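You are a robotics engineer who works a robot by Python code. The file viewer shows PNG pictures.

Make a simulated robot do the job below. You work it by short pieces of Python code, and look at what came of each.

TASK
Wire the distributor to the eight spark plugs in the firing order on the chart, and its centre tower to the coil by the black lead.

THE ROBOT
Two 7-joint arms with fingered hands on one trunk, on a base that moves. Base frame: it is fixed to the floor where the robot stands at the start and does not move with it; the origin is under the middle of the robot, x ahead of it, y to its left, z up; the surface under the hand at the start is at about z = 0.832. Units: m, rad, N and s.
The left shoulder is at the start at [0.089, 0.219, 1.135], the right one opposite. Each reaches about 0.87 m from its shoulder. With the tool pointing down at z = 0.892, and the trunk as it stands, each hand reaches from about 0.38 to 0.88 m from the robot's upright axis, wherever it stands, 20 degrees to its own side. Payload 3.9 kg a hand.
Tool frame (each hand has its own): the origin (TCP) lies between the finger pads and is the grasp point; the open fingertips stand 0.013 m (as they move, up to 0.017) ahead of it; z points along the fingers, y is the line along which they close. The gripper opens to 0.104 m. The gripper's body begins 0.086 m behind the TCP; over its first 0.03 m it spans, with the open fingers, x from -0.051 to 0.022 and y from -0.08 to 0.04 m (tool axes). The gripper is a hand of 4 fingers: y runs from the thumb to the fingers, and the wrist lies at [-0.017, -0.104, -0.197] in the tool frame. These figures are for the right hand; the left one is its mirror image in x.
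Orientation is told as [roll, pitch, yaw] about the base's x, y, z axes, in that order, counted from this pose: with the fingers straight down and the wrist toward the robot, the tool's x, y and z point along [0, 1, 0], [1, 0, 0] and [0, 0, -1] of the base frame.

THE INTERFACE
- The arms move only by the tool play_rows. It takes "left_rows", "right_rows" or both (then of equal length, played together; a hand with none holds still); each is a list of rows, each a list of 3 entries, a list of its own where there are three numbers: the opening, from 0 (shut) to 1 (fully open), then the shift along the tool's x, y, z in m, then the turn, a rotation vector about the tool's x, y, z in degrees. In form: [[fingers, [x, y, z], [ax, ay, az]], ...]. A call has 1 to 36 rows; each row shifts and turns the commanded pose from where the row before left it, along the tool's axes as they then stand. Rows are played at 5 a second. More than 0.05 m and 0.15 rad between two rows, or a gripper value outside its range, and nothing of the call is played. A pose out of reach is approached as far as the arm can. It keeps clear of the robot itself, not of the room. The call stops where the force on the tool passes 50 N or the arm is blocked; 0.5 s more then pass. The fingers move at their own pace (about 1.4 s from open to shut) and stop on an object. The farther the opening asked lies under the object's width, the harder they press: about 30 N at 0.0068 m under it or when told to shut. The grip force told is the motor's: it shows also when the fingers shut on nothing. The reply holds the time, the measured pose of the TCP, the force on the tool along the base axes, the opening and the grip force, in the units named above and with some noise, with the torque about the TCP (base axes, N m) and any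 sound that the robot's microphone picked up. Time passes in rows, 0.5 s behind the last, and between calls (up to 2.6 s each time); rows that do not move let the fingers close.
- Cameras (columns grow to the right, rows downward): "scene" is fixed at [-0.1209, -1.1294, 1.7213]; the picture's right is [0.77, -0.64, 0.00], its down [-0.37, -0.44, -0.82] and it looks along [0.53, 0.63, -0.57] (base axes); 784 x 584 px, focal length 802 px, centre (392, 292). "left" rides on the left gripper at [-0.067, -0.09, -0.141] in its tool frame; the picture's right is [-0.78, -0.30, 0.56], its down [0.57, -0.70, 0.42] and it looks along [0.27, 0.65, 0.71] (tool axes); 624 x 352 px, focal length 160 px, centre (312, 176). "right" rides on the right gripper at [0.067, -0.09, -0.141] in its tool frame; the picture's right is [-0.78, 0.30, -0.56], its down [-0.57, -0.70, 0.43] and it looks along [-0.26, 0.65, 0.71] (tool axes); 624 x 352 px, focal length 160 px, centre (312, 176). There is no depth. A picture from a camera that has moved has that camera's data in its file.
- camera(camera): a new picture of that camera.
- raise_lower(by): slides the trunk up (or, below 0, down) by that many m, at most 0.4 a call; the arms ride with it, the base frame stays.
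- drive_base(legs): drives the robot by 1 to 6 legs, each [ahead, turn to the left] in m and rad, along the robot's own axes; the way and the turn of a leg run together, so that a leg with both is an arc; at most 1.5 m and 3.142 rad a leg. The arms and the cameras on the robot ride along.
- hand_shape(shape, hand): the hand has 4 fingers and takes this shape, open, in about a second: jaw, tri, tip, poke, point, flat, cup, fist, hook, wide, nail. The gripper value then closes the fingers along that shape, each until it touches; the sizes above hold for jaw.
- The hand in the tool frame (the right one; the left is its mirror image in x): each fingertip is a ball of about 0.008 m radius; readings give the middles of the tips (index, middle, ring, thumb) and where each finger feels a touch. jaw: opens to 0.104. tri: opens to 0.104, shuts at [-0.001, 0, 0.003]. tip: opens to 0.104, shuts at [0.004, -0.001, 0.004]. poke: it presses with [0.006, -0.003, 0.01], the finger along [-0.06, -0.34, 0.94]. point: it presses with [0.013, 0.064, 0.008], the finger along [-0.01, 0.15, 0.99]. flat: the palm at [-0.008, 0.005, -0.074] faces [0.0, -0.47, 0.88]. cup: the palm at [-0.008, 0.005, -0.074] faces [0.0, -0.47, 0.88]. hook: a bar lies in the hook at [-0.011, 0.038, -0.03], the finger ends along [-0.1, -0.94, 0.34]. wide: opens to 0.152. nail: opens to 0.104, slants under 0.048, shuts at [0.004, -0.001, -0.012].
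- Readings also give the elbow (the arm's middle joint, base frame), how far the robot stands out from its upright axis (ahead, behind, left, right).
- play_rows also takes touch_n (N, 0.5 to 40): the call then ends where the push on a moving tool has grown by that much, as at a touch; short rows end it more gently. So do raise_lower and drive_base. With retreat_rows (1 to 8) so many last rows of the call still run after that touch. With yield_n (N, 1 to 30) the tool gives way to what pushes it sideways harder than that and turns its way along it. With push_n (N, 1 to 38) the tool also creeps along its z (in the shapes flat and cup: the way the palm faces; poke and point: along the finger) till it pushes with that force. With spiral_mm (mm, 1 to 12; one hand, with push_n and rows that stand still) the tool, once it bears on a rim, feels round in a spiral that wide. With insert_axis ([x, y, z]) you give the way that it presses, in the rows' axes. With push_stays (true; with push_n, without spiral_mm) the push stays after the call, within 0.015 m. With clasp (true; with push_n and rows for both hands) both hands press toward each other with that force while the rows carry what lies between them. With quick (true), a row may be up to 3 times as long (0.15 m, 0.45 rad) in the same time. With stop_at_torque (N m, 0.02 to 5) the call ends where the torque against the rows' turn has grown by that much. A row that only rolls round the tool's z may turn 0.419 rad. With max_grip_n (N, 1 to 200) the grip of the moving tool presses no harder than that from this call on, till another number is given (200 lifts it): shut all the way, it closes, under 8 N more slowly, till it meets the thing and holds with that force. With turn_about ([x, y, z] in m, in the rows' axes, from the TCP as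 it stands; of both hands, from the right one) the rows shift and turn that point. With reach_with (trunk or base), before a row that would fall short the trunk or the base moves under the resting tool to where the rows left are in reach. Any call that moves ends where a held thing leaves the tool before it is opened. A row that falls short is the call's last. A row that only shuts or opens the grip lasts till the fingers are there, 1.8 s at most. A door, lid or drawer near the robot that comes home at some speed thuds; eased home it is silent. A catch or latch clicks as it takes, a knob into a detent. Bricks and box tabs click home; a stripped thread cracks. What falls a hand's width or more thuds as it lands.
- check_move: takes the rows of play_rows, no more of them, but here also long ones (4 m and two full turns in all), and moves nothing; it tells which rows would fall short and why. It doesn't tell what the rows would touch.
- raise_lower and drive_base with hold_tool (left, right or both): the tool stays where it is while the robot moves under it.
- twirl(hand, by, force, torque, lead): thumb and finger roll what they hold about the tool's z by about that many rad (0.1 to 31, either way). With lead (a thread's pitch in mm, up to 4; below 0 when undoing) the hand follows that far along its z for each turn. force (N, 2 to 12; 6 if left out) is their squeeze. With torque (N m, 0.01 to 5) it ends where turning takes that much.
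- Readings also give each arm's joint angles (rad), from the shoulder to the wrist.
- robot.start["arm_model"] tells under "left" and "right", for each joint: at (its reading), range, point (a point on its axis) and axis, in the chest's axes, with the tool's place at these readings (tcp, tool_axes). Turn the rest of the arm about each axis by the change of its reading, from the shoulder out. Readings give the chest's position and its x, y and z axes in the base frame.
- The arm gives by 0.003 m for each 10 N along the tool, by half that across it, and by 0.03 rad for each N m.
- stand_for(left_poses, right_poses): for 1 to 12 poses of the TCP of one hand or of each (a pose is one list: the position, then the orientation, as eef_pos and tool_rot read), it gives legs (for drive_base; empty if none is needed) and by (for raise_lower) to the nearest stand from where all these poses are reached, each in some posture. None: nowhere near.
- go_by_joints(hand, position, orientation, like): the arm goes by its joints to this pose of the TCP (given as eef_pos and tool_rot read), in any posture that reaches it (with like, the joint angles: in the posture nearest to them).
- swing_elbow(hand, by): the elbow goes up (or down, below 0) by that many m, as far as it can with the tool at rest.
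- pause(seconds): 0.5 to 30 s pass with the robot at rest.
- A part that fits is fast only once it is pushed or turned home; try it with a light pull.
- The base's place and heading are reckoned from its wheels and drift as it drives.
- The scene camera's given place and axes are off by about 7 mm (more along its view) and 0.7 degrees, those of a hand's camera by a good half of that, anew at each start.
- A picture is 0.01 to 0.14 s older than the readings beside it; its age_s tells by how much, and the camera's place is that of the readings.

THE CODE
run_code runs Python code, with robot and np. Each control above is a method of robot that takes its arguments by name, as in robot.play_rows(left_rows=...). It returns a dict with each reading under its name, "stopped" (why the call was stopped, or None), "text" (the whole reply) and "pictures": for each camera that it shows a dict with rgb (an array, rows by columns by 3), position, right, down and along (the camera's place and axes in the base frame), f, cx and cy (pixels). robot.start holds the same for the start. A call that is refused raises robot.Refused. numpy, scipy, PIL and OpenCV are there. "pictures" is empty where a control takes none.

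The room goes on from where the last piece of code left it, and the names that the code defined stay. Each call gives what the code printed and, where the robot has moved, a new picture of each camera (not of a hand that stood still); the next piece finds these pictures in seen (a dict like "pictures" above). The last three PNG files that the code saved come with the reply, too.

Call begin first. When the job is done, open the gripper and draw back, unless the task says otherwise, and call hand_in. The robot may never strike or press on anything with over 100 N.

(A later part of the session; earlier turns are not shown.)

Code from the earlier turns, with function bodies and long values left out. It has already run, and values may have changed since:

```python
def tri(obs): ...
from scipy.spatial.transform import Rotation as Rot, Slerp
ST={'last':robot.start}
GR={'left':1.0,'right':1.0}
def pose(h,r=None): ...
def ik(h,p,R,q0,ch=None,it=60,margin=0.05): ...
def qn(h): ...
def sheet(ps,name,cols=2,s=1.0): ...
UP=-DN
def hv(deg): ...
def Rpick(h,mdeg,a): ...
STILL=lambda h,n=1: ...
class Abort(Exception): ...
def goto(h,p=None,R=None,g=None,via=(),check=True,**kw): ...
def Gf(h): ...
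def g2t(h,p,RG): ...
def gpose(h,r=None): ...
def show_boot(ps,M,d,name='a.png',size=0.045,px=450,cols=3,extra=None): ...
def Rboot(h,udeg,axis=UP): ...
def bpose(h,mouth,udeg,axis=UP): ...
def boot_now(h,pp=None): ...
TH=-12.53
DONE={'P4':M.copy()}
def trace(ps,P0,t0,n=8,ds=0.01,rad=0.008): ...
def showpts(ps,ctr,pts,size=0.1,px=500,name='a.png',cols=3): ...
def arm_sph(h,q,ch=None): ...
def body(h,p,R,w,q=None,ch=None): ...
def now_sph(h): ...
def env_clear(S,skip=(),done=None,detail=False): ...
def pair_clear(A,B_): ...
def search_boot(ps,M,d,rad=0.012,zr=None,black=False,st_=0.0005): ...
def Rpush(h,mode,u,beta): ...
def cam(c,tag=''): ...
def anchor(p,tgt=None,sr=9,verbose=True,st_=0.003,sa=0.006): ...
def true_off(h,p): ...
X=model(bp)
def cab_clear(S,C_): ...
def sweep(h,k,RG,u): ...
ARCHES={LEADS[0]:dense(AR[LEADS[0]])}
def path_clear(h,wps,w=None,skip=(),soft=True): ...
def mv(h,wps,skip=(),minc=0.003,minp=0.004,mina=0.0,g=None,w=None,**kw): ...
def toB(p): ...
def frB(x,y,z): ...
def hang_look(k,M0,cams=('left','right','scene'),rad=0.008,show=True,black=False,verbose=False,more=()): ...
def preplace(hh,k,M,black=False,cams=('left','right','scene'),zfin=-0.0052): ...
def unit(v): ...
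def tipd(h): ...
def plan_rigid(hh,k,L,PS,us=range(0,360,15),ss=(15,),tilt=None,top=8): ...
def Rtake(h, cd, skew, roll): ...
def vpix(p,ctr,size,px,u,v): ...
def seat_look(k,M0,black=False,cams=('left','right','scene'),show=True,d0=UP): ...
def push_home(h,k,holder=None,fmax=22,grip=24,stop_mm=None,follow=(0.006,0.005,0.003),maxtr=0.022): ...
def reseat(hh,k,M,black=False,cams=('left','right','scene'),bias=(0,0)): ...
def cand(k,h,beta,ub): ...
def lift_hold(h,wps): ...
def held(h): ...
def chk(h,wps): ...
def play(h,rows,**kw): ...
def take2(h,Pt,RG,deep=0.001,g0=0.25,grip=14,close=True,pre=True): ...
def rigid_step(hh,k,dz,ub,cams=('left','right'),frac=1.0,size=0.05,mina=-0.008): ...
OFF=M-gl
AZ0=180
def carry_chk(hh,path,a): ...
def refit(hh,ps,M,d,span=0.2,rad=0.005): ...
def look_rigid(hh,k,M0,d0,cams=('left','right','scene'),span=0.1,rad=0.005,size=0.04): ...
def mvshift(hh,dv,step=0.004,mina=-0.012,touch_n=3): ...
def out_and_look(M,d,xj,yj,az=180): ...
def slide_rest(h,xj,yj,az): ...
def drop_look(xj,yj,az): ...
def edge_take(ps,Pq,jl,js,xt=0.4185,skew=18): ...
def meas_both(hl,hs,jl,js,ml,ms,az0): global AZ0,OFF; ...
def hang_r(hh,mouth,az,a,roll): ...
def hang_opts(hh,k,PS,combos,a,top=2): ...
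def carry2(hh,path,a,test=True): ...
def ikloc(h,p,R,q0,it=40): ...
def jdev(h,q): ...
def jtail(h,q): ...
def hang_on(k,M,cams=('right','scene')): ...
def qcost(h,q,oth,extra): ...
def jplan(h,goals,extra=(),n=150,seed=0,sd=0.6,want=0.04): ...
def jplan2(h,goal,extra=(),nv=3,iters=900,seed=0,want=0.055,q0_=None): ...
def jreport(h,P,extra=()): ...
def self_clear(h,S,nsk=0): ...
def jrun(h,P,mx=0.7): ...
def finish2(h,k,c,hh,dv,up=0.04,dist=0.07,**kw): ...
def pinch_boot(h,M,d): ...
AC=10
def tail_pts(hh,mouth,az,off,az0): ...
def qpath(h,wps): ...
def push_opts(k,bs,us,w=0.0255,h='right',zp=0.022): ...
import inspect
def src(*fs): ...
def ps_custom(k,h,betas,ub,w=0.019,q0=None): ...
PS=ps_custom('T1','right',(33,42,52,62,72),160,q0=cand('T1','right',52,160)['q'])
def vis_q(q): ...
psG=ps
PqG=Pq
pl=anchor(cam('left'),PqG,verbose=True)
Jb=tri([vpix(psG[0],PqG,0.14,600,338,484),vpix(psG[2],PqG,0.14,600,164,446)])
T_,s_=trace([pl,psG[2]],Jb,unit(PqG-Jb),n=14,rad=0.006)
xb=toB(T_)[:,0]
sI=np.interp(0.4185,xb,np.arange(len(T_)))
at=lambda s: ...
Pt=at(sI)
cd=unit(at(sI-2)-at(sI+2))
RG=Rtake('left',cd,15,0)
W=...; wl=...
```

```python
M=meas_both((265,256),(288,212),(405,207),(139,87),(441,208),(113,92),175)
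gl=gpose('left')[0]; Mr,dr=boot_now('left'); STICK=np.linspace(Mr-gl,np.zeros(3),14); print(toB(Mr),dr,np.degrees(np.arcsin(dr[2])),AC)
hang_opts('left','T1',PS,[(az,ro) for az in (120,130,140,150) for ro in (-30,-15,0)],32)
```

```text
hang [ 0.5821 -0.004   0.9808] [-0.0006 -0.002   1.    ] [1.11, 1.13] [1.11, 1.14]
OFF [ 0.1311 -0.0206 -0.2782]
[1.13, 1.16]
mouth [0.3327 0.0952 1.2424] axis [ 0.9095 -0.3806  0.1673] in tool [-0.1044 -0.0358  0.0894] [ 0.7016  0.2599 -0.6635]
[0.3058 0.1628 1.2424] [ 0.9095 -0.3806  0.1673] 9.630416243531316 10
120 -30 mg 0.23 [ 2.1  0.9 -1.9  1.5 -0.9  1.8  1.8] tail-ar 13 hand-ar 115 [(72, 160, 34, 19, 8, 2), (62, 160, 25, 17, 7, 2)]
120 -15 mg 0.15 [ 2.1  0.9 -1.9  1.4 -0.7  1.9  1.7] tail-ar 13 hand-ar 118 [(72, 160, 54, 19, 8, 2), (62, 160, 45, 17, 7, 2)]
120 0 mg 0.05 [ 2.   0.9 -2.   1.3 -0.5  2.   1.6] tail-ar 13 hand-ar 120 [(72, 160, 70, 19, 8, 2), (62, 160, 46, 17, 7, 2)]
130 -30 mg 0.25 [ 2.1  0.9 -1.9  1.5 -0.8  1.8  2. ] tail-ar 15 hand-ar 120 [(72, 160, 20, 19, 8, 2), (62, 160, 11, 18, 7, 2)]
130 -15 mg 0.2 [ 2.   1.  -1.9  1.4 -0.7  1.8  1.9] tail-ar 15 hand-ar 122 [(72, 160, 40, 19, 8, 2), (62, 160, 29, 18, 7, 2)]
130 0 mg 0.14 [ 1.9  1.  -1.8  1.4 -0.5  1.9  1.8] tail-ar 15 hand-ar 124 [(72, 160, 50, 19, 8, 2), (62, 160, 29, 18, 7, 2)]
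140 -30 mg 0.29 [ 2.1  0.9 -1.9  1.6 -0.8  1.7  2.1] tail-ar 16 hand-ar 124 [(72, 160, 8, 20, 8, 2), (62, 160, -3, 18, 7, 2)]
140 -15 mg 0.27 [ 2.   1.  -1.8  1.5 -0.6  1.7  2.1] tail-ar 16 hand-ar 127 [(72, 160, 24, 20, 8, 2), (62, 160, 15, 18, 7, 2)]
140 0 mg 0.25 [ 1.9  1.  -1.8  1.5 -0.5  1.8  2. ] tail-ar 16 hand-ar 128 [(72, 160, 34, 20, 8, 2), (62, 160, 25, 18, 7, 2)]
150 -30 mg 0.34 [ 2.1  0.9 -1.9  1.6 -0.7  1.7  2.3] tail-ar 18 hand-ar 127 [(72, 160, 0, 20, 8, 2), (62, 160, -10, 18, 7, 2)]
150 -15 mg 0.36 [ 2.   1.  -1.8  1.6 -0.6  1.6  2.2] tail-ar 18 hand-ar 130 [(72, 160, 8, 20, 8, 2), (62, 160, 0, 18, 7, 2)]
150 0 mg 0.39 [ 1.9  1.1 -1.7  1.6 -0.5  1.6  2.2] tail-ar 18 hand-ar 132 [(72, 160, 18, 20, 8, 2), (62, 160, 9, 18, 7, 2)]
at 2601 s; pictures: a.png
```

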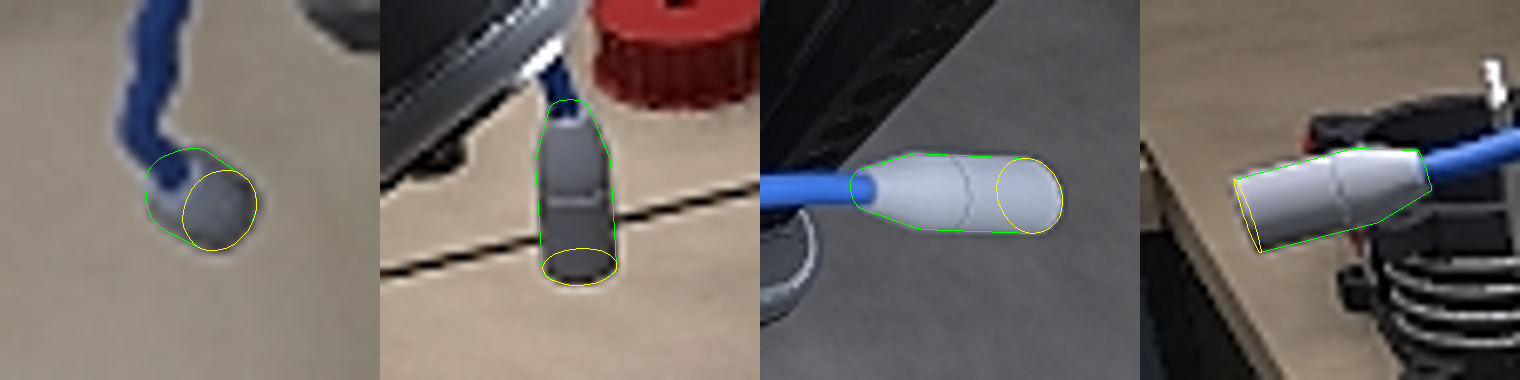

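```python
path=[(M,175,0),(frB(0.535,0.0,0.985),145,-15),(frB(0.53,-0.11,0.975),125,-15),(frB(0.535,-0.196,0.965),125,-15)]
wps=carry2('left',path,32); print(qpath('left',wps))
oth=now_sph('right')
for (m_,az_,ro),(p_,R_) in zip(path[1:],wps):
    gp=p_+R_@Gf('left')[0]; st_=np.c_[gp+Rot.from_euler('z',az_-AZ0,degrees=True).apply(STICK),np.full(14,0.012)]; print(toB(gp).round(3),round(pair_clear(st_,oth),3))
```

```text
other/arch/env [[131, 82, 92], [66, 49, 58], [55, 20, 18]] (0.1895, 'light', 0.0623, 0.05, 0.1699, 'T8') every row is in reach
([(1.34, -0.02), (1.41, -0.03), (1.48, -0.03), (1.52, -0.02), (1.52, -0.01), (1.51, 0.04), (1.49, 0.06), (1.47, 0.09), (1.45, 0.11)], array([ 2.21,  0.96, -2.  ,  1.43, -0.59,  1.88,  1.72]))
[0.432 0.083 1.263] 0.169
[0.462 0.004 1.253] 0.125
[ 0.467 -0.082  1.243] 0.086
at 2601 s; pictures: scene
```

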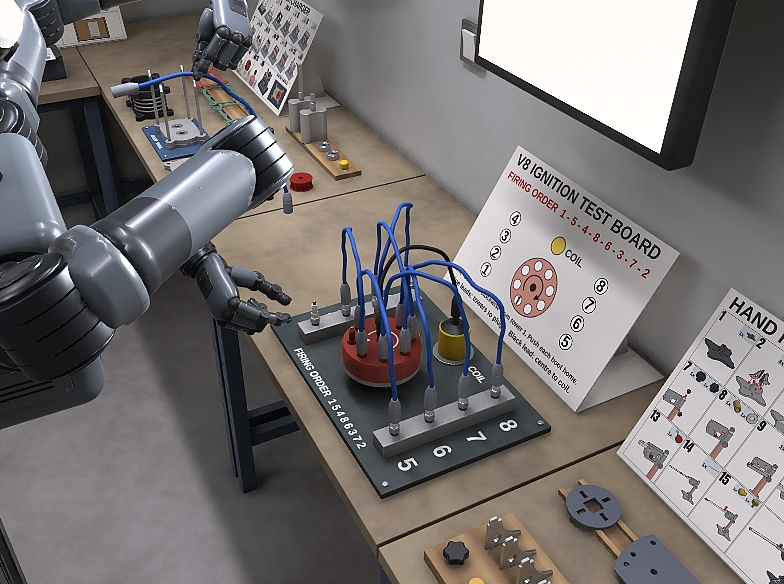

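```python
mv('left',wps[:2],step=0.01,astep=0.04,touch_n=4); play('left',STILL('left',6)); print(tipd('left'),qn('left').round(2),ST['last']['chest position']); held('left')
M,ps=hang_look('T1',path[2][0],rad=0.025,cams=('right','scene')); print(toB(M))
```

```text
0.0192 [ 2.2   1.18 -2.    1.49 -0.71  1.98  1.62] [-0.0134, -0.2222, 1.2361]
using ['right', 'scene'] hang [ 0.4915 -0.2164  0.9735] [-0.0023  0.0022  1.    ] [0.9, 1.11] [0.9, 1.11]
  rel mm [ 0.6 99.4 37. ]
[ 0.5279 -0.1073  0.9735]
at 2610 s; pictures: scene, left, a.png
```

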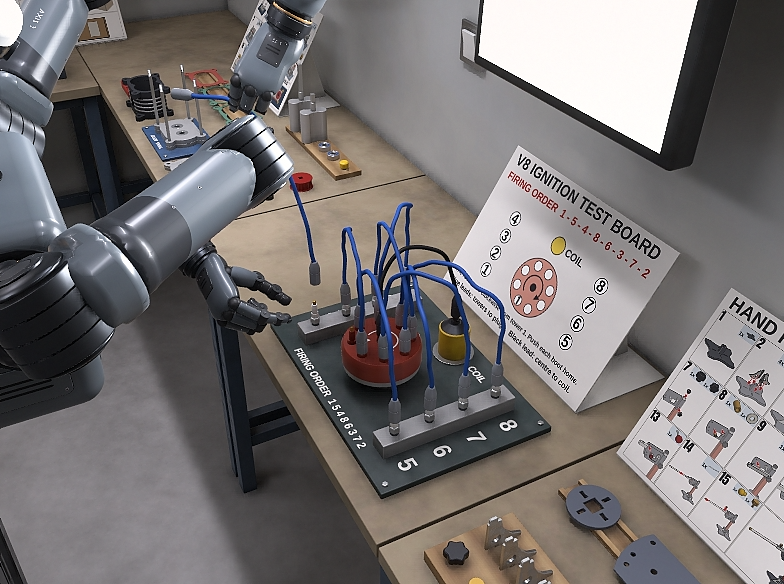

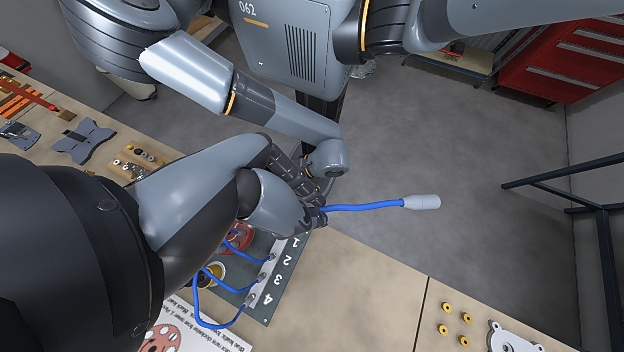

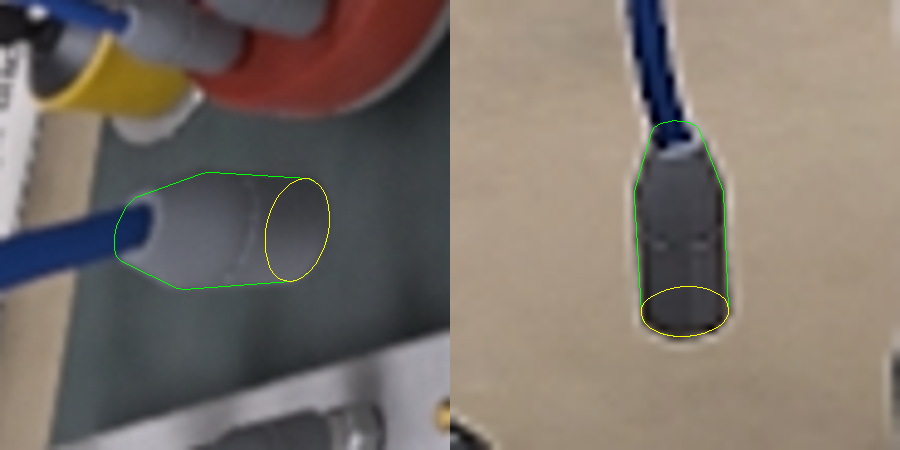

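```python
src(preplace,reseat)
tg=frB(0.541,-0.200,0.959); p_,R_=pose('left'); mv('left',[(p_+tg-M,R_)],step=0.008,touch_n=4); play('left',STILL('left',6)); held('left')
M,ps=hang_look('T1',tg,rad=0.012,cams=('right','scene')); print(toB(M),tipd('left'))
```

```text
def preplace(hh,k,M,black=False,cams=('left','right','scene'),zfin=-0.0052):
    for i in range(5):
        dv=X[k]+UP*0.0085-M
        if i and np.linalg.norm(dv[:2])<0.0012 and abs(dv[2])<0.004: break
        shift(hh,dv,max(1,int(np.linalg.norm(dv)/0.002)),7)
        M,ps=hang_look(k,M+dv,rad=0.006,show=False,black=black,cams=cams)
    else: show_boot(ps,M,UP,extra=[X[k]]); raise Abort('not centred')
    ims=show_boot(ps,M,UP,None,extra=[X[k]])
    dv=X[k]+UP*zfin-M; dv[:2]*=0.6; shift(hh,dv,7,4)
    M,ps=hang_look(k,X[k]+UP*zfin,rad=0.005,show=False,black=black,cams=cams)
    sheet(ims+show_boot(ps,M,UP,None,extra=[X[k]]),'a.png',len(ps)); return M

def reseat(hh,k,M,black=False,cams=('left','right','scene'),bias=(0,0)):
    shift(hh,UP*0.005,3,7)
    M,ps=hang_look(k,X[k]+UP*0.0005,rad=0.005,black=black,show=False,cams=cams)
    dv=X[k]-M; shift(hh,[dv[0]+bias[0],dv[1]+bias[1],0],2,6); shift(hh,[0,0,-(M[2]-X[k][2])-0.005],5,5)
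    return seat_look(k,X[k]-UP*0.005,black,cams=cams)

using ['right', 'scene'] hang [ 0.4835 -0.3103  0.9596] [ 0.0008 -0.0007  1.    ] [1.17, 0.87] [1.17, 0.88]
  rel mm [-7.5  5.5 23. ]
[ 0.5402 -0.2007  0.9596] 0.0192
at 2617 s; pictures: scene, left, a.png
```

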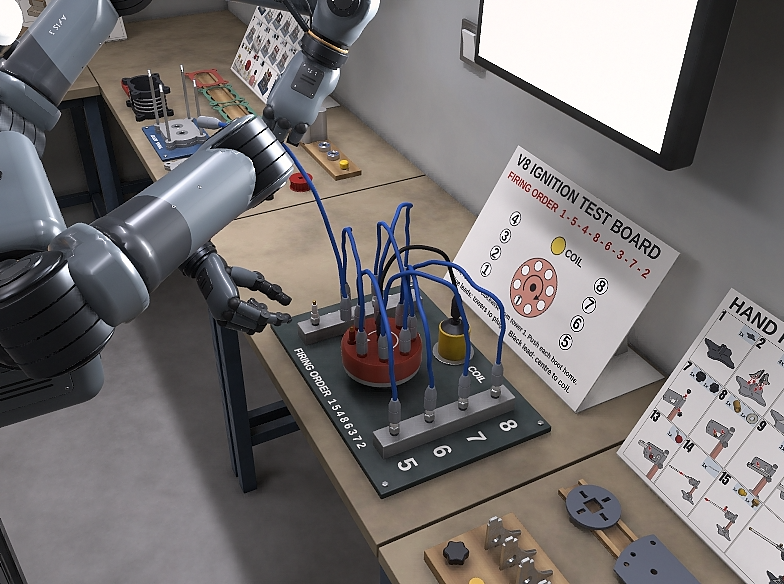

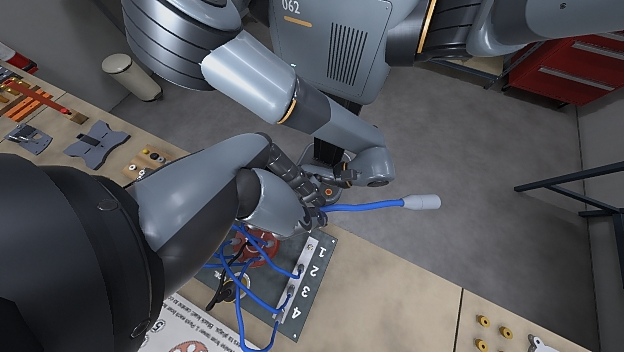

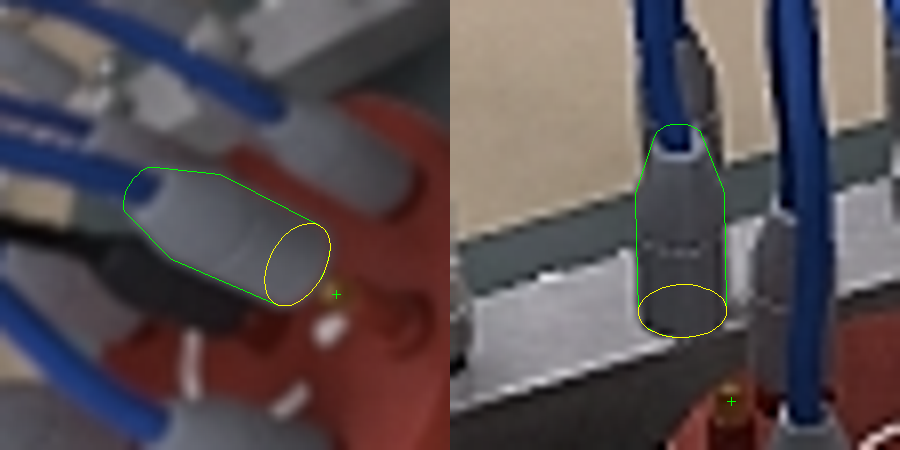

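```python
M,d,ps=hang_on('T1',M); print(tipd('left'))
```

```text
using ['right', 'scene'] hang [ 0.49   -0.3164  0.9505] [0.0002 0.0046 1.    ] [1.17, 0.73] [1.17, 0.73]
  rel mm [-0.9 -0.6 14. ]
using ['right?', 'scene'] hang [ 0.4906 -0.3176  0.9458] [-0.0108  0.0009  0.9999] [1.13, 0.63] [1.15, 0.7]
  rel mm [-0.3 -1.8  9.3]
using ['right?', 'scene'] hang [ 0.4914 -0.3155  0.9446] [-0.0023  0.0025  1.    ] [1.07, 0.59] [1.1, 0.64]
  rel mm [0.4 0.2 8.1]
using ['right?', 'scene?'] hang [ 0.4906 -0.3157  0.9311] [-0.0009 -0.0005  1.    ] [1.15, 0.58] [1.15, 0.58]
  rel mm [-0.4  0.1 -5.5]
mouth rel [-0.5  0.  -5.4] top rel [-0.4  0.  36.6] [1.15, 0.57] ['right', 'scene']
0.0192
at 2627 s; pictures: scene, left, a.png
```

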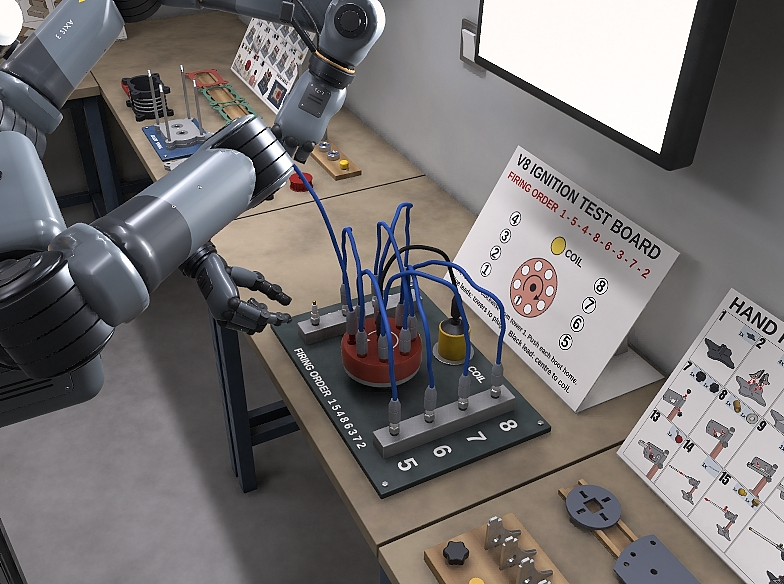

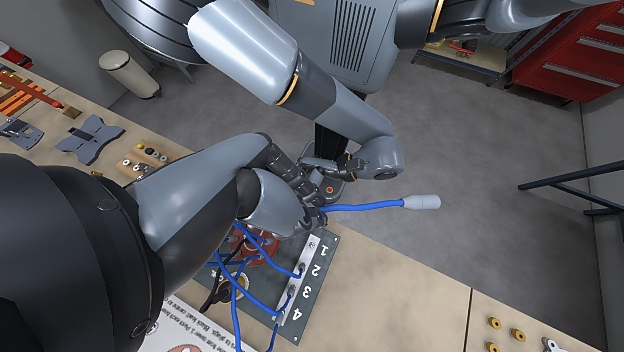

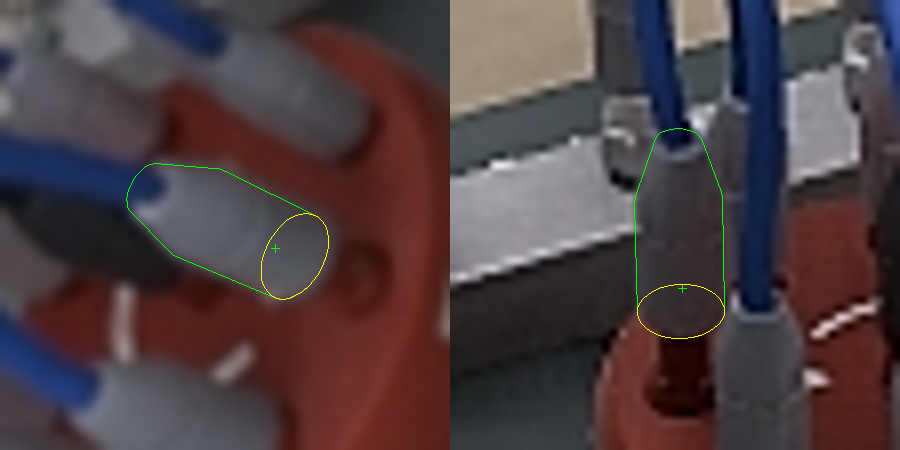

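```python
gl=gpose('left')[0]; tp=tail_pts('left',M,125,OFF,AZ0)[7:,:3]; stick=np.linspace(boot_now('left')[0],gl,14)
push_opts('T1',(62,68,74),(158,160,162),w=0.019,zp=0.0215)
for beta in (62,68,74):
    u=160+TH; RG=Rpush('right','up',u,beta); wps=[g2t('right',X['T1']+hv(u)*0.06+UP*0.045,RG),g2t('right',X['T1']+hv(u)*0.028+UP*0.03,RG),g2t('right',X['T1']+UP*0.0215,RG),g2t('right',X['T1']+UP*0.002,RG)]
    print(beta,path_clear('right',wps,skip=('T1',),w=0.019),chk('right',wps).split('\n')[0][:100],qpath('right',wps)[1])
```

```text
62 158 open 4T2 down 4T2 reopen 2T2 arch 7 tail 18 stick 63 pair 63
62 160 open 5T2 down 5T2 reopen 2T2 arch 7 tail 18 stick 66 pair 64
62 162 open 5T8 down 5T8 reopen 2T8 arch 8 tail 18 stick 69 pair 66
68 158 open 5T2 down 4T2 reopen 2T2 arch 7 tail 19 stick 76 pair 80
68 160 open 5T2 down 5T2 reopen 3T2 arch 8 tail 19 stick 79 pair 81
68 162 open 5T8 down 5T8 reopen 2T8 arch 8 tail 19 stick 83 pair 82
74 158 open 5T2 down 4T2 reopen 2T2 arch 7 tail 20 stick 91 pair 97
74 160 open 5T2 down 5T2 reopen 3T2 arch 8 tail 19 stick 94 pair 97
74 162 open 5T8 down 5T8 reopen 2T8 arch 8 tail 19 stick 98 pair 98
62 (0.002, 'T2', 0.0456, 0.15, 0.0075, 'T2') every row is in reach [ 1.8  -0.03 -2.04  1.53  1.54 -1.78 -1.89]
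68 (0.0021, 'T2', 0.0512, 0.14, 0.0076, 'T2') every row is in reach [ 1.8  -0.09 -2.09  1.49  1.53 -1.8  -1.82]
74 (0.0021, 'T2', 0.0571, 0.12, 0.0077, 'T2') every row is in reach [ 1.79 -0.16 -2.15  1.45  1.52 -1.83 -1.75]
at 2627 s; pictures: scene
```

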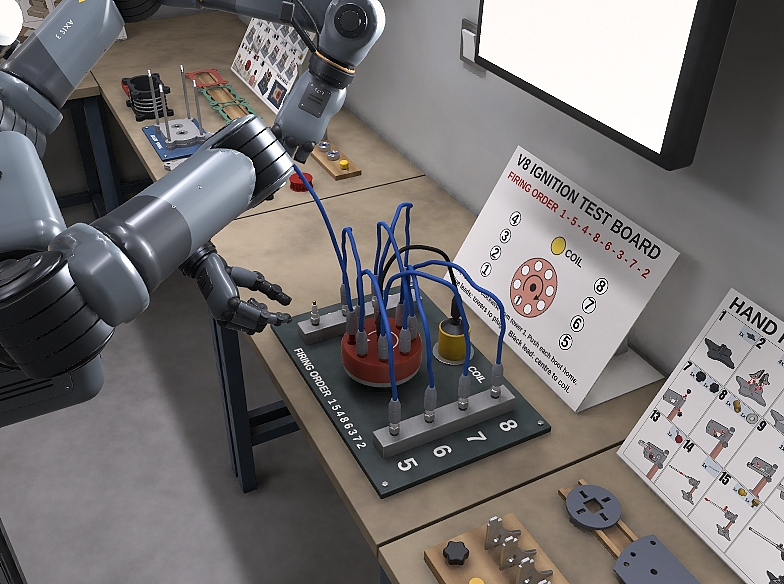

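```python
cT1=dict(h='right',mode='up',beta=62,ub=160); u=160+TH; RG=Rpush('right','up',u,62); k='T1'; zp=0.0215
mv('right',[g2t('right',X[k]+hv(u)*0.06+UP*0.04,RG),g2t('right',X[k]+hv(u)*0.028+UP*(zp+0.005),RG)],g=0.2,skip=(k,),step=0.012,exact=True,touch_n=4)
print(ST['last']['right_grip_width'],((gpose('right')[0]-X[k]-hv(u)*0.028-UP*(zp+0.005))*1e3).round(1),qn('right').round(2))
M,d,ps=seat_look(k,M,cams=('right','scene'),show=False)
p_,R_=pose('right'); ft=np.array(ST['last']['right_fingertips']); tips=[p_+R_@ft[0],p_+R_@ft[3]]
sheet(show_boot(ps,M,d,None,extra=[X[k]],size=0.06)+showpts(ps,X[k]+UP*0.02,tips+[X['T2']+UP*0.023,X['T8']+UP*0.023],0.06,450,None),'a.png',2)
```

```text
0.0198 [-0.2 -0.2 -0.3] [ 1.83 -0.02 -1.96  1.61  1.58 -1.85 -1.83]
mouth rel [ 1.  -2.  -2.9] top rel [-2.3  1.3 38.8] [0.87, 0.52] ['right', 'scene']
at 2632 s; pictures: scene, right, a.png
```

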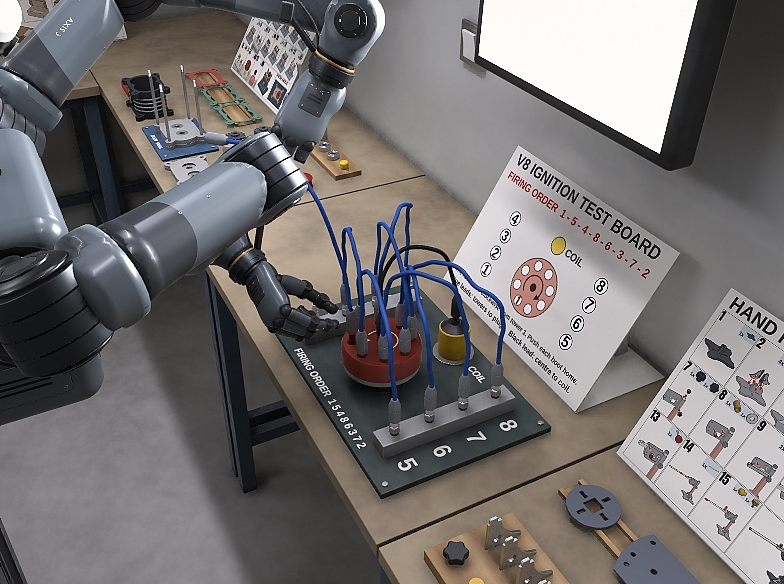

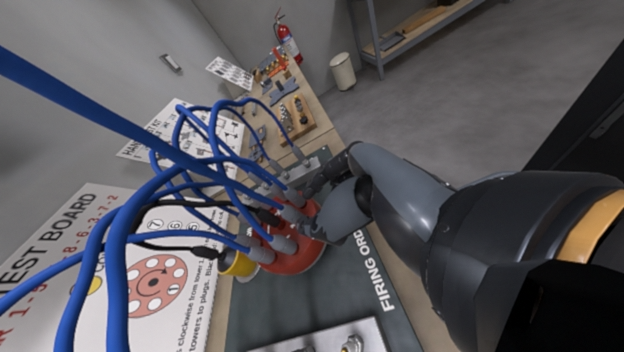

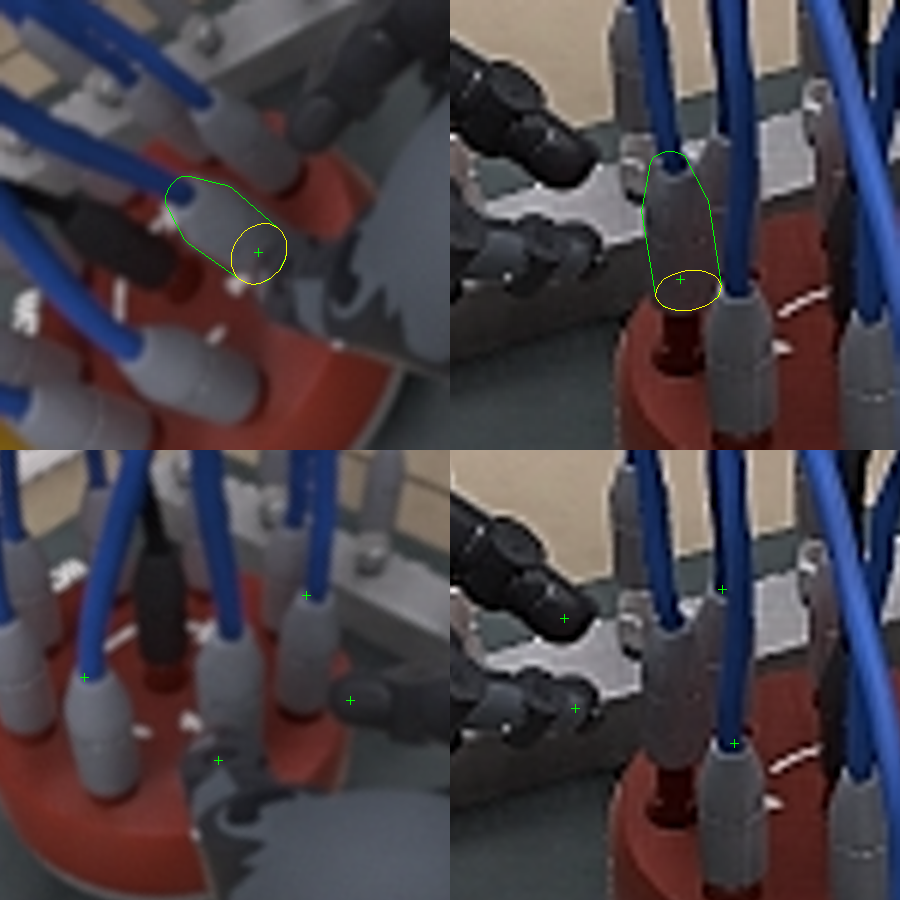

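```python
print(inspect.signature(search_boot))
pr=ps[0]; offs=[]; ims=[]
for kk,zz in (('T2',-0.019),('T8',-0.019),('T3',-0.019),('T1',-0.0054)):
    M0=X[kk]+UP*zz; Mx,s1,_=search_boot([pr],M0,UP,0.005,0.0,False,0.0005); o=Mx-M0; print(kk,(o*1e3).round(1),s1,'along',round(o@hv(u)*1e3,1),'side',round(o@hv(u+90)*1e3,1)); offs.append(o); ims+=show_boot([pr],Mx,UP,None,size=0.035)
sheet(ims,'a.png',4)
```

```text
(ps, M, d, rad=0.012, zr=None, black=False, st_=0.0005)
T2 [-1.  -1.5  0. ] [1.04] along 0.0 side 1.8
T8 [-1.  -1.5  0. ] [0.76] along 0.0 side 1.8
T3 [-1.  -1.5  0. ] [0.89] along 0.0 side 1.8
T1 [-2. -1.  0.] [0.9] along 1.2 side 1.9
at 2632 s; pictures: a.png
```

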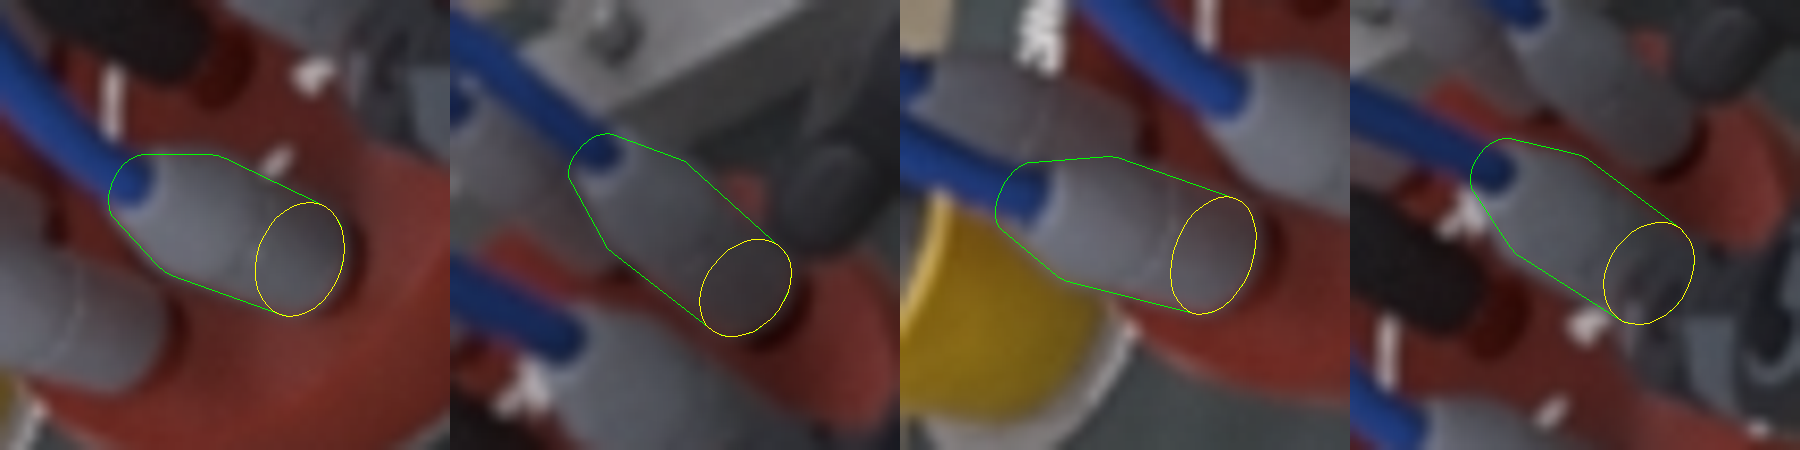

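```python
oT=np.array([-0.0009,-0.0013,0])
mv('right',[g2t('right',X[k]+oT+hv(u)*0.022+UP*(zp+0.003),RG),g2t('right',X[k]+oT+UP*zp,RG)],skip=(k,),mina=-0.004,minc=0.0,minp=0.0,step=0.003,exact=True,touch_n=3)
print(((gpose('right')[0]-X[k]-oT)*1e3).round(1),ST['last'].get('right_touch'),ST['last'].get('right_mean force'))
ps=[anchor(cam(n),X[k],verbose=False) for n in ('right','scene')]
p_,R_=pose('right'); ft=np.array(ST['last']['right_fingertips']); tips=[p_+R_@ft[0],p_+R_@ft[3]]
showpts(ps,X[k]+UP*0.02,tips+[gpose('right')[0]],0.045,600)
```

```text
[-0.9 -0.1 22.6] None [-0.21, 0.41, 0.27]
at 2637 s; pictures: scene, right, a.png
```

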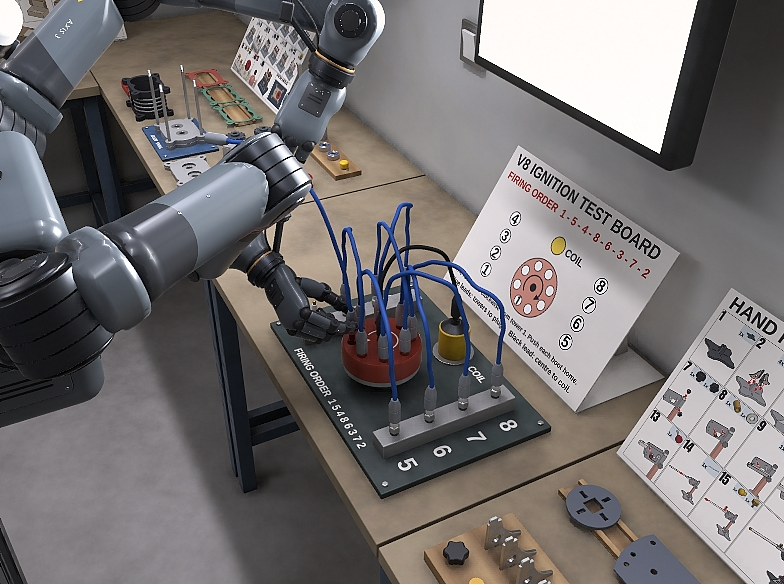

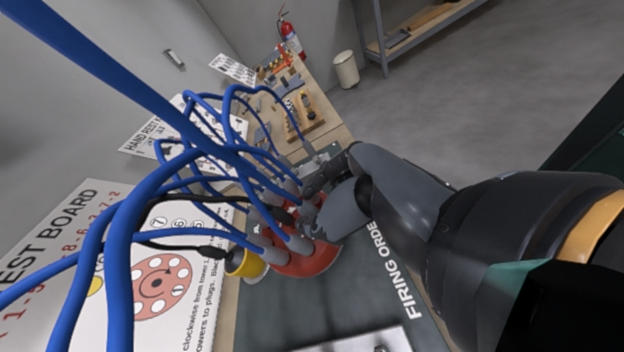

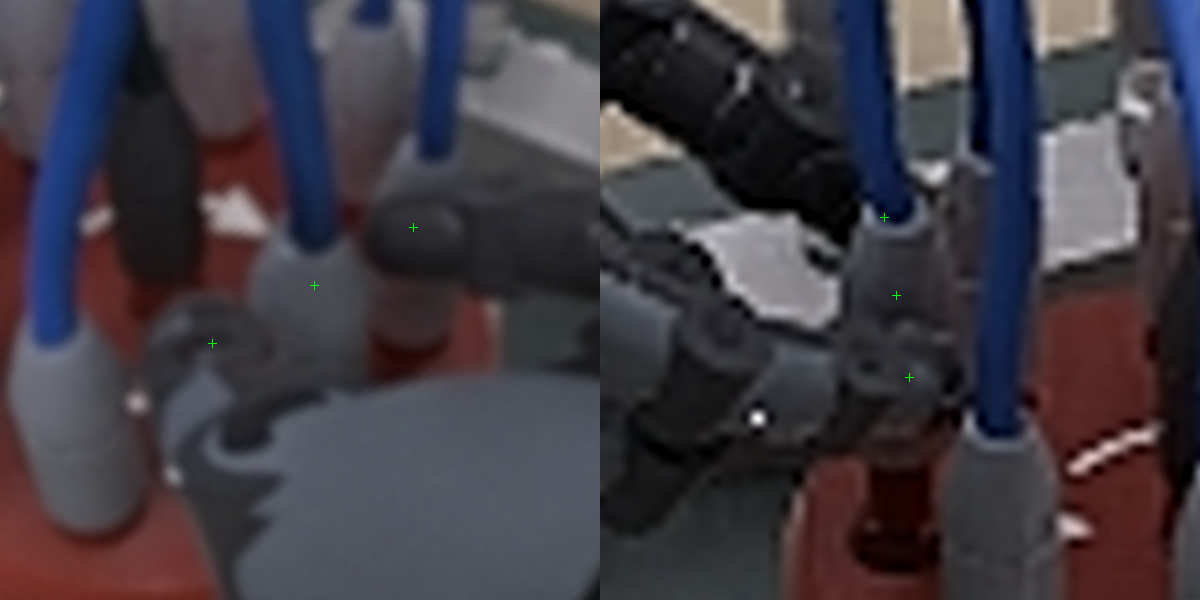

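```python
sn=push_home('right','T1','left'); print(tipd('left'),((gpose('right')[0]-X[k]-oT)*1e3).round(1))
ps=[anchor(cam(n),X[k],verbose=False) for n in ('right','scene')]
show_boot(ps,X[k]-UP*0.019,UP,extra=[X[k]],size=0.05)
```

```text
closed 0.011 [[0.0068, 0.0074, 0.0024], None, None, [-0.0013, -0.0089, 0.0016]] [0.94, 1.26, 0.5]
2.7mm/1N(0,2)w10.9, 5.2mm/5N(-0,1)w10.9, 7.2mm/5N(1,1)w10.8, 7.8mm/7N(0,0)w10.8, 8.3mm/9N(1,0)w10.8, 10.1mm/12N(2,1)w10.9, 10.7mm/13N(1,0)w10.9, 11.1mm/15N(1,0)w10.9, 13.8mm/12N(1,0)w10.9 snap, 16.0mm/12N(1,0)w10.9, 16.4mm/14N(0,0)w10.9, 15.7mm/17N(1,0)w11.3
F [ 0.78  0.49 16.82] drift [  2.2  -1.1 -15.7] touch [[0.0056, 0.0079, 0.0033], None, None, [0.0005, -0.0088, 0.0018]]
snap True unloaded [0.12 0.18 0.3 ]
0.0192 [2.6 0.6 7.3]
at 2658 s; pictures: scene, right, left, a.png
```

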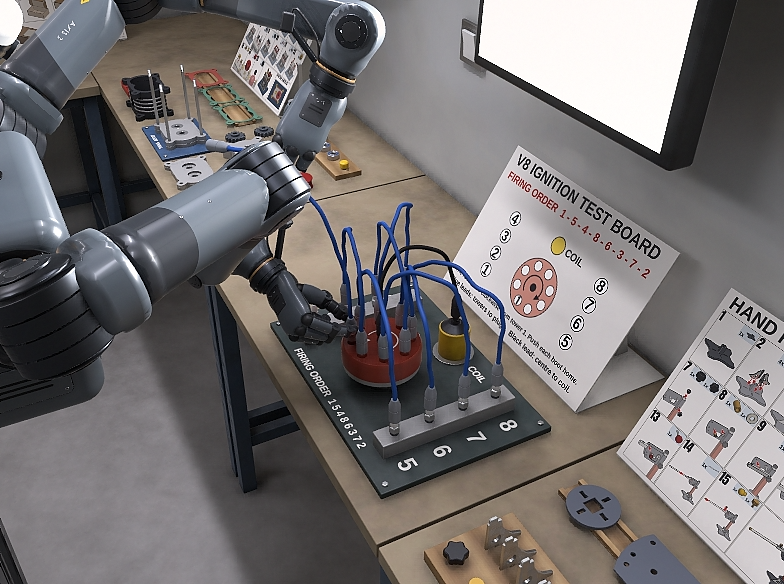

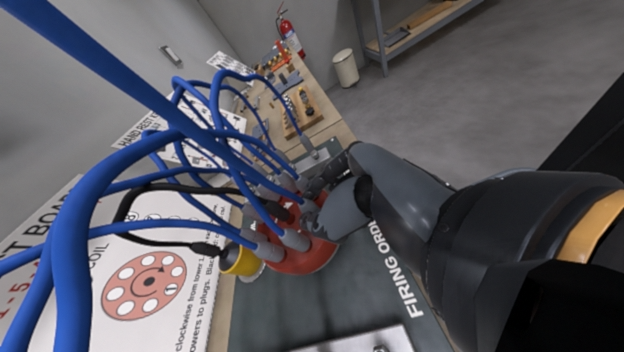

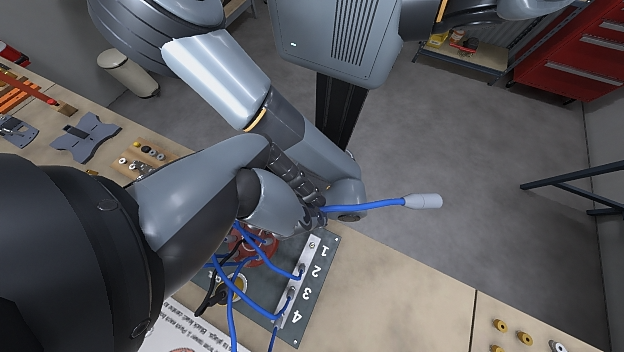

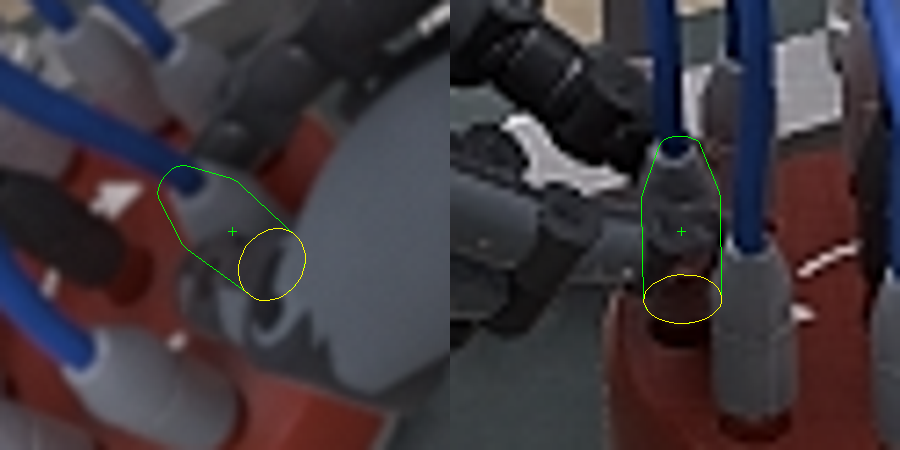

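```python
GR['right']=0.2; play('right',STILL('right',2)); g_,RG=gpose('right')
r=goto('right',*g2t('right',g_+hv(u)*0.09+UP*0.03,RG),via=[g2t('right',g_+hv(u)*0.006+UP*0.006,RG),g2t('right',g_+hv(u)*0.03+UP*0.012,RG)],step=0.005,quiet=True,touch_n=4); print(r['stopped'],r.get('heard'))
DONE['T1']=X['T1']-UP*0.019
M,d,ps=seat_look('T1',X['T1']-UP*0.018,cams=('right','scene')); print(tipd('left'),qn('right').round(2),qn('left').round(2))
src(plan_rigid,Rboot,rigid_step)
```

```text
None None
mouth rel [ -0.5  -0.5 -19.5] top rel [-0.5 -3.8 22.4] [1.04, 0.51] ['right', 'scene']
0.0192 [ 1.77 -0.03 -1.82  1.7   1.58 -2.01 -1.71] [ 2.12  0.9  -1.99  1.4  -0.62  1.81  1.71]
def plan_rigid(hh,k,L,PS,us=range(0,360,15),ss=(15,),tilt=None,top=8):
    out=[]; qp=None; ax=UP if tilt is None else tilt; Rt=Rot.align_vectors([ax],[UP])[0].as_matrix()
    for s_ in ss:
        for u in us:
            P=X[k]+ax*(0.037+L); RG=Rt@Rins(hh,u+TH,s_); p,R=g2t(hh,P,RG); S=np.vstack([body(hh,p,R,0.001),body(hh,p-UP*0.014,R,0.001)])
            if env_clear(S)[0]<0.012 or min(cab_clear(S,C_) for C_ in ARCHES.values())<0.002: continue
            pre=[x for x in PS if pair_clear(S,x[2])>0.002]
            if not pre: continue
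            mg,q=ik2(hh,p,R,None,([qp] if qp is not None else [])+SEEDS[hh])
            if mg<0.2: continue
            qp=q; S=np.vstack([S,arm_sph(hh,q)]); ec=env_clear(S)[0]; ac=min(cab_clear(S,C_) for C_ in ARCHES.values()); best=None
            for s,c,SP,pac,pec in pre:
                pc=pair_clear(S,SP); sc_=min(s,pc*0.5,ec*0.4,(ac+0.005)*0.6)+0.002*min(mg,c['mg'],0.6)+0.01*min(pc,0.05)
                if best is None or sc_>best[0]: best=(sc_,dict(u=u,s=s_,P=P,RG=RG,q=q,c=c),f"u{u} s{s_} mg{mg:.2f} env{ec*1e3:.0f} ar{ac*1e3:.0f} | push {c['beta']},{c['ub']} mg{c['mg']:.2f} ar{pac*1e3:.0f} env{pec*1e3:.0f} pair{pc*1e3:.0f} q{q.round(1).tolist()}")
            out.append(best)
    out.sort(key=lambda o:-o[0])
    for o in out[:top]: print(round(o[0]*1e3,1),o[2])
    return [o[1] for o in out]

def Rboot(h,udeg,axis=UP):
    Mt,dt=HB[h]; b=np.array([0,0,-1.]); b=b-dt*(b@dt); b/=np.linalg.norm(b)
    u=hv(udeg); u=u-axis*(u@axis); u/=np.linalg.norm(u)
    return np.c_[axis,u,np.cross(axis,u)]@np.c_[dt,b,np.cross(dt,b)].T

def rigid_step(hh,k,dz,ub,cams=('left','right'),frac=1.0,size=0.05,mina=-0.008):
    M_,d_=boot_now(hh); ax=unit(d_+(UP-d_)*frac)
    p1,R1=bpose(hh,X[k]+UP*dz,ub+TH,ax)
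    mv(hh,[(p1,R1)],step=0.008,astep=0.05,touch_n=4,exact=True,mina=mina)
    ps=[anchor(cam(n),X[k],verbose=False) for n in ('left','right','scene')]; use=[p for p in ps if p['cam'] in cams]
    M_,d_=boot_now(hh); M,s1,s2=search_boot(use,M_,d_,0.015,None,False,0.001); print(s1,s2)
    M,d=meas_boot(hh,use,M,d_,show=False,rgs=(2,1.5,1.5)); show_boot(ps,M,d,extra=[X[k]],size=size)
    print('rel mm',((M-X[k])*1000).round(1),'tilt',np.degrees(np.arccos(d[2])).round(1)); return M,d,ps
at 2666 s; pictures: scene, right, a.png
```

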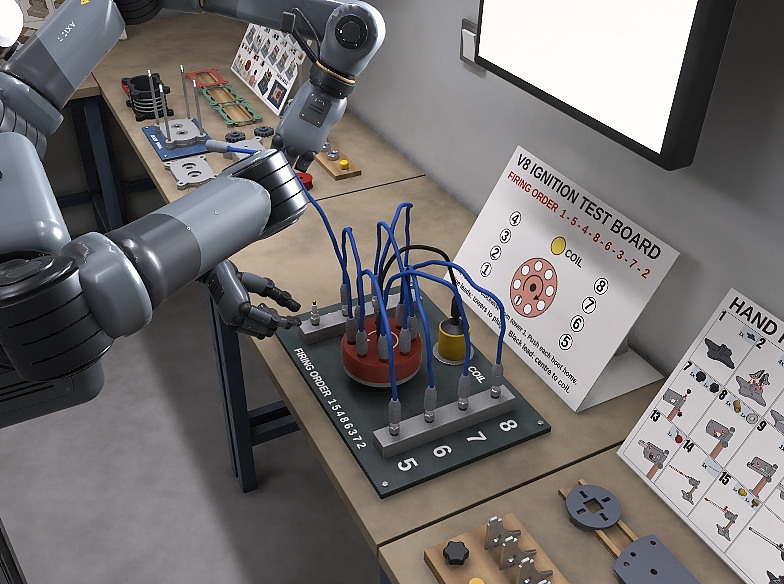

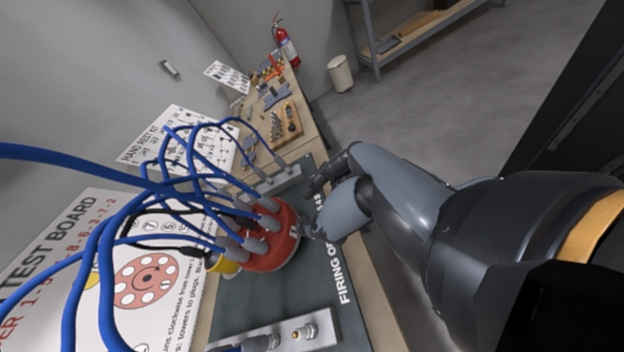

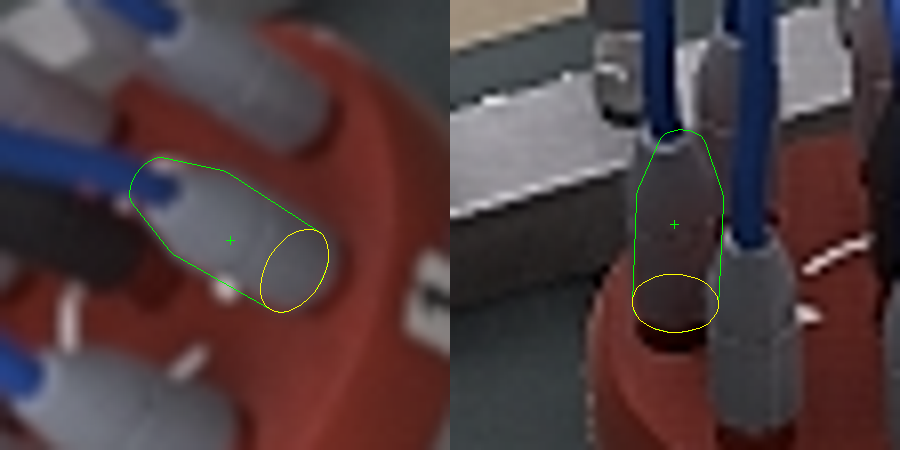

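```python
a_=X['T1']+UP*0.0235; b_=X['P1']+UP*0.037; ctr=(a_+b_)/2; ctr[2]=1.035; e_=unit((b_-a_)*[1,1,0]); rr=np.linalg.norm((b_-a_)[:2])/2
pred=np.vstack([np.linspace(a_,ctr-e_*rr,8),[ctr-e_*rr*np.cos(t)+UP*rr*1.1*np.sin(t) for t in np.linspace(0,np.pi,22)],np.linspace(ctr+e_*rr,b_+UP*0.03,7)])
for ubL in (90,105,120):
    pL,RL=bpose('left',X['P1']-UP*0.005,ubL+TH); qL,e,mg,_=ik('left',pL,RL,[0.78,0.97,-0.75,1.18,-0.55,1.61,0.47]); SL=np.vstack([body('left',pL,RL,0.003,qL),body('left',pL-UP*0.014,RL,0.003,qL)])
    print('left',ubL,round(e,3),round(mg,2),qL.round(2),env_clear(SL),round(min(cab_clear(SL,C_) for C_ in ARCHES.values()),3))
    for beta,ub in ((52,205),(52,220),(62,205),(62,220),(52,232),(62,232)):
        u=ub+TH; RG=Rpush('right','up',u,beta); q,e,mg,_=ik('right',*g2t('right',X['P1']+UP*0.02,RG),cand('P1','right',52,220)['q'])
        S=np.vstack([sweep('right','P1',RG,u),arm_sph('right',q)])
        print('   ',beta,ub,round(mg,2),'pair',round(pair_clear(S,SL),3),'env',round(env_clear(S,('P1',))[0],3),env_clear(S,('P1',))[1],'arch',round(min(cab_clear(S,C_) for C_ in ARCHES.values()),3),'own',round(cab_clear(S,pred),3))
```

```text
left 90 0.0 0.31 [ 1.12  1.09 -1.35  1.25 -0.44  1.7   0.31] (np.float64(0.09020624032202788), 'P2') 0.023
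    52 205 0.37 pair 0.029 env 0.037 P2 arch 0.043 own 0.03
    52 220 0.44 pair 0.041 env 0.032 P2 arch 0.037 own 0.03
    62 205 0.33 pair 0.055 env 0.03 rail-0.1 arch 0.043 own 0.034
    62 220 0.4 pair 0.059 env 0.032 P2 arch 0.037 own 0.034
    52 232 0.36 pair 0.047 env 0.028 P2 arch 0.033 own 0.03
    62 232 0.37 pair 0.058 env 0.027 P2 arch 0.033 own 0.034
left 105 0.0 0.54 [ 0.86  1.19 -1.05  1.44 -0.51  1.47  0.49] (np.float64(0.08975189185270663), 'P2') 0.026
    52 205 0.37 pair 0.015 env 0.037 P2 arch 0.043 own 0.03
    52 220 0.44 pair 0.029 env 0.032 P2 arch 0.037 own 0.03
    62 205 0.33 pair 0.041 env 0.03 rail-0.1 arch 0.043 own 0.034
    62 220 0.4 pair 0.055 env 0.032 P2 arch 0.037 own 0.034
    52 232 0.36 pair 0.039 env 0.028 P2 arch 0.033 own 0.03
    62 232 0.37 pair 0.059 env 0.027 P2 arch 0.033 own 0.034
left 120 0.0 0.8 [ 0.62  1.25 -0.81  1.63 -0.57  1.21  0.65] (np.float64(0.08980355456291125), 'P2') 0.027
    52 205 0.37 pair 0.005 env 0.037 P2 arch 0.043 own 0.03
    52 220 0.44 pair 0.015 env 0.032 P2 arch 0.037 own 0.03
    62 205 0.33 pair 0.031 env 0.03 rail-0.1 arch 0.043 own 0.034
    62 220 0.4 pair 0.041 env 0.032 P2 arch 0.037 own 0.034
    52 232 0.36 pair 0.026 env 0.028 P2 arch 0.033 own 0.03
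    62 232 0.37 pair 0.052 env 0.027 P2 arch 0.033 own 0.034
at 2666 s; pictures: none, as the robot has not moved
```

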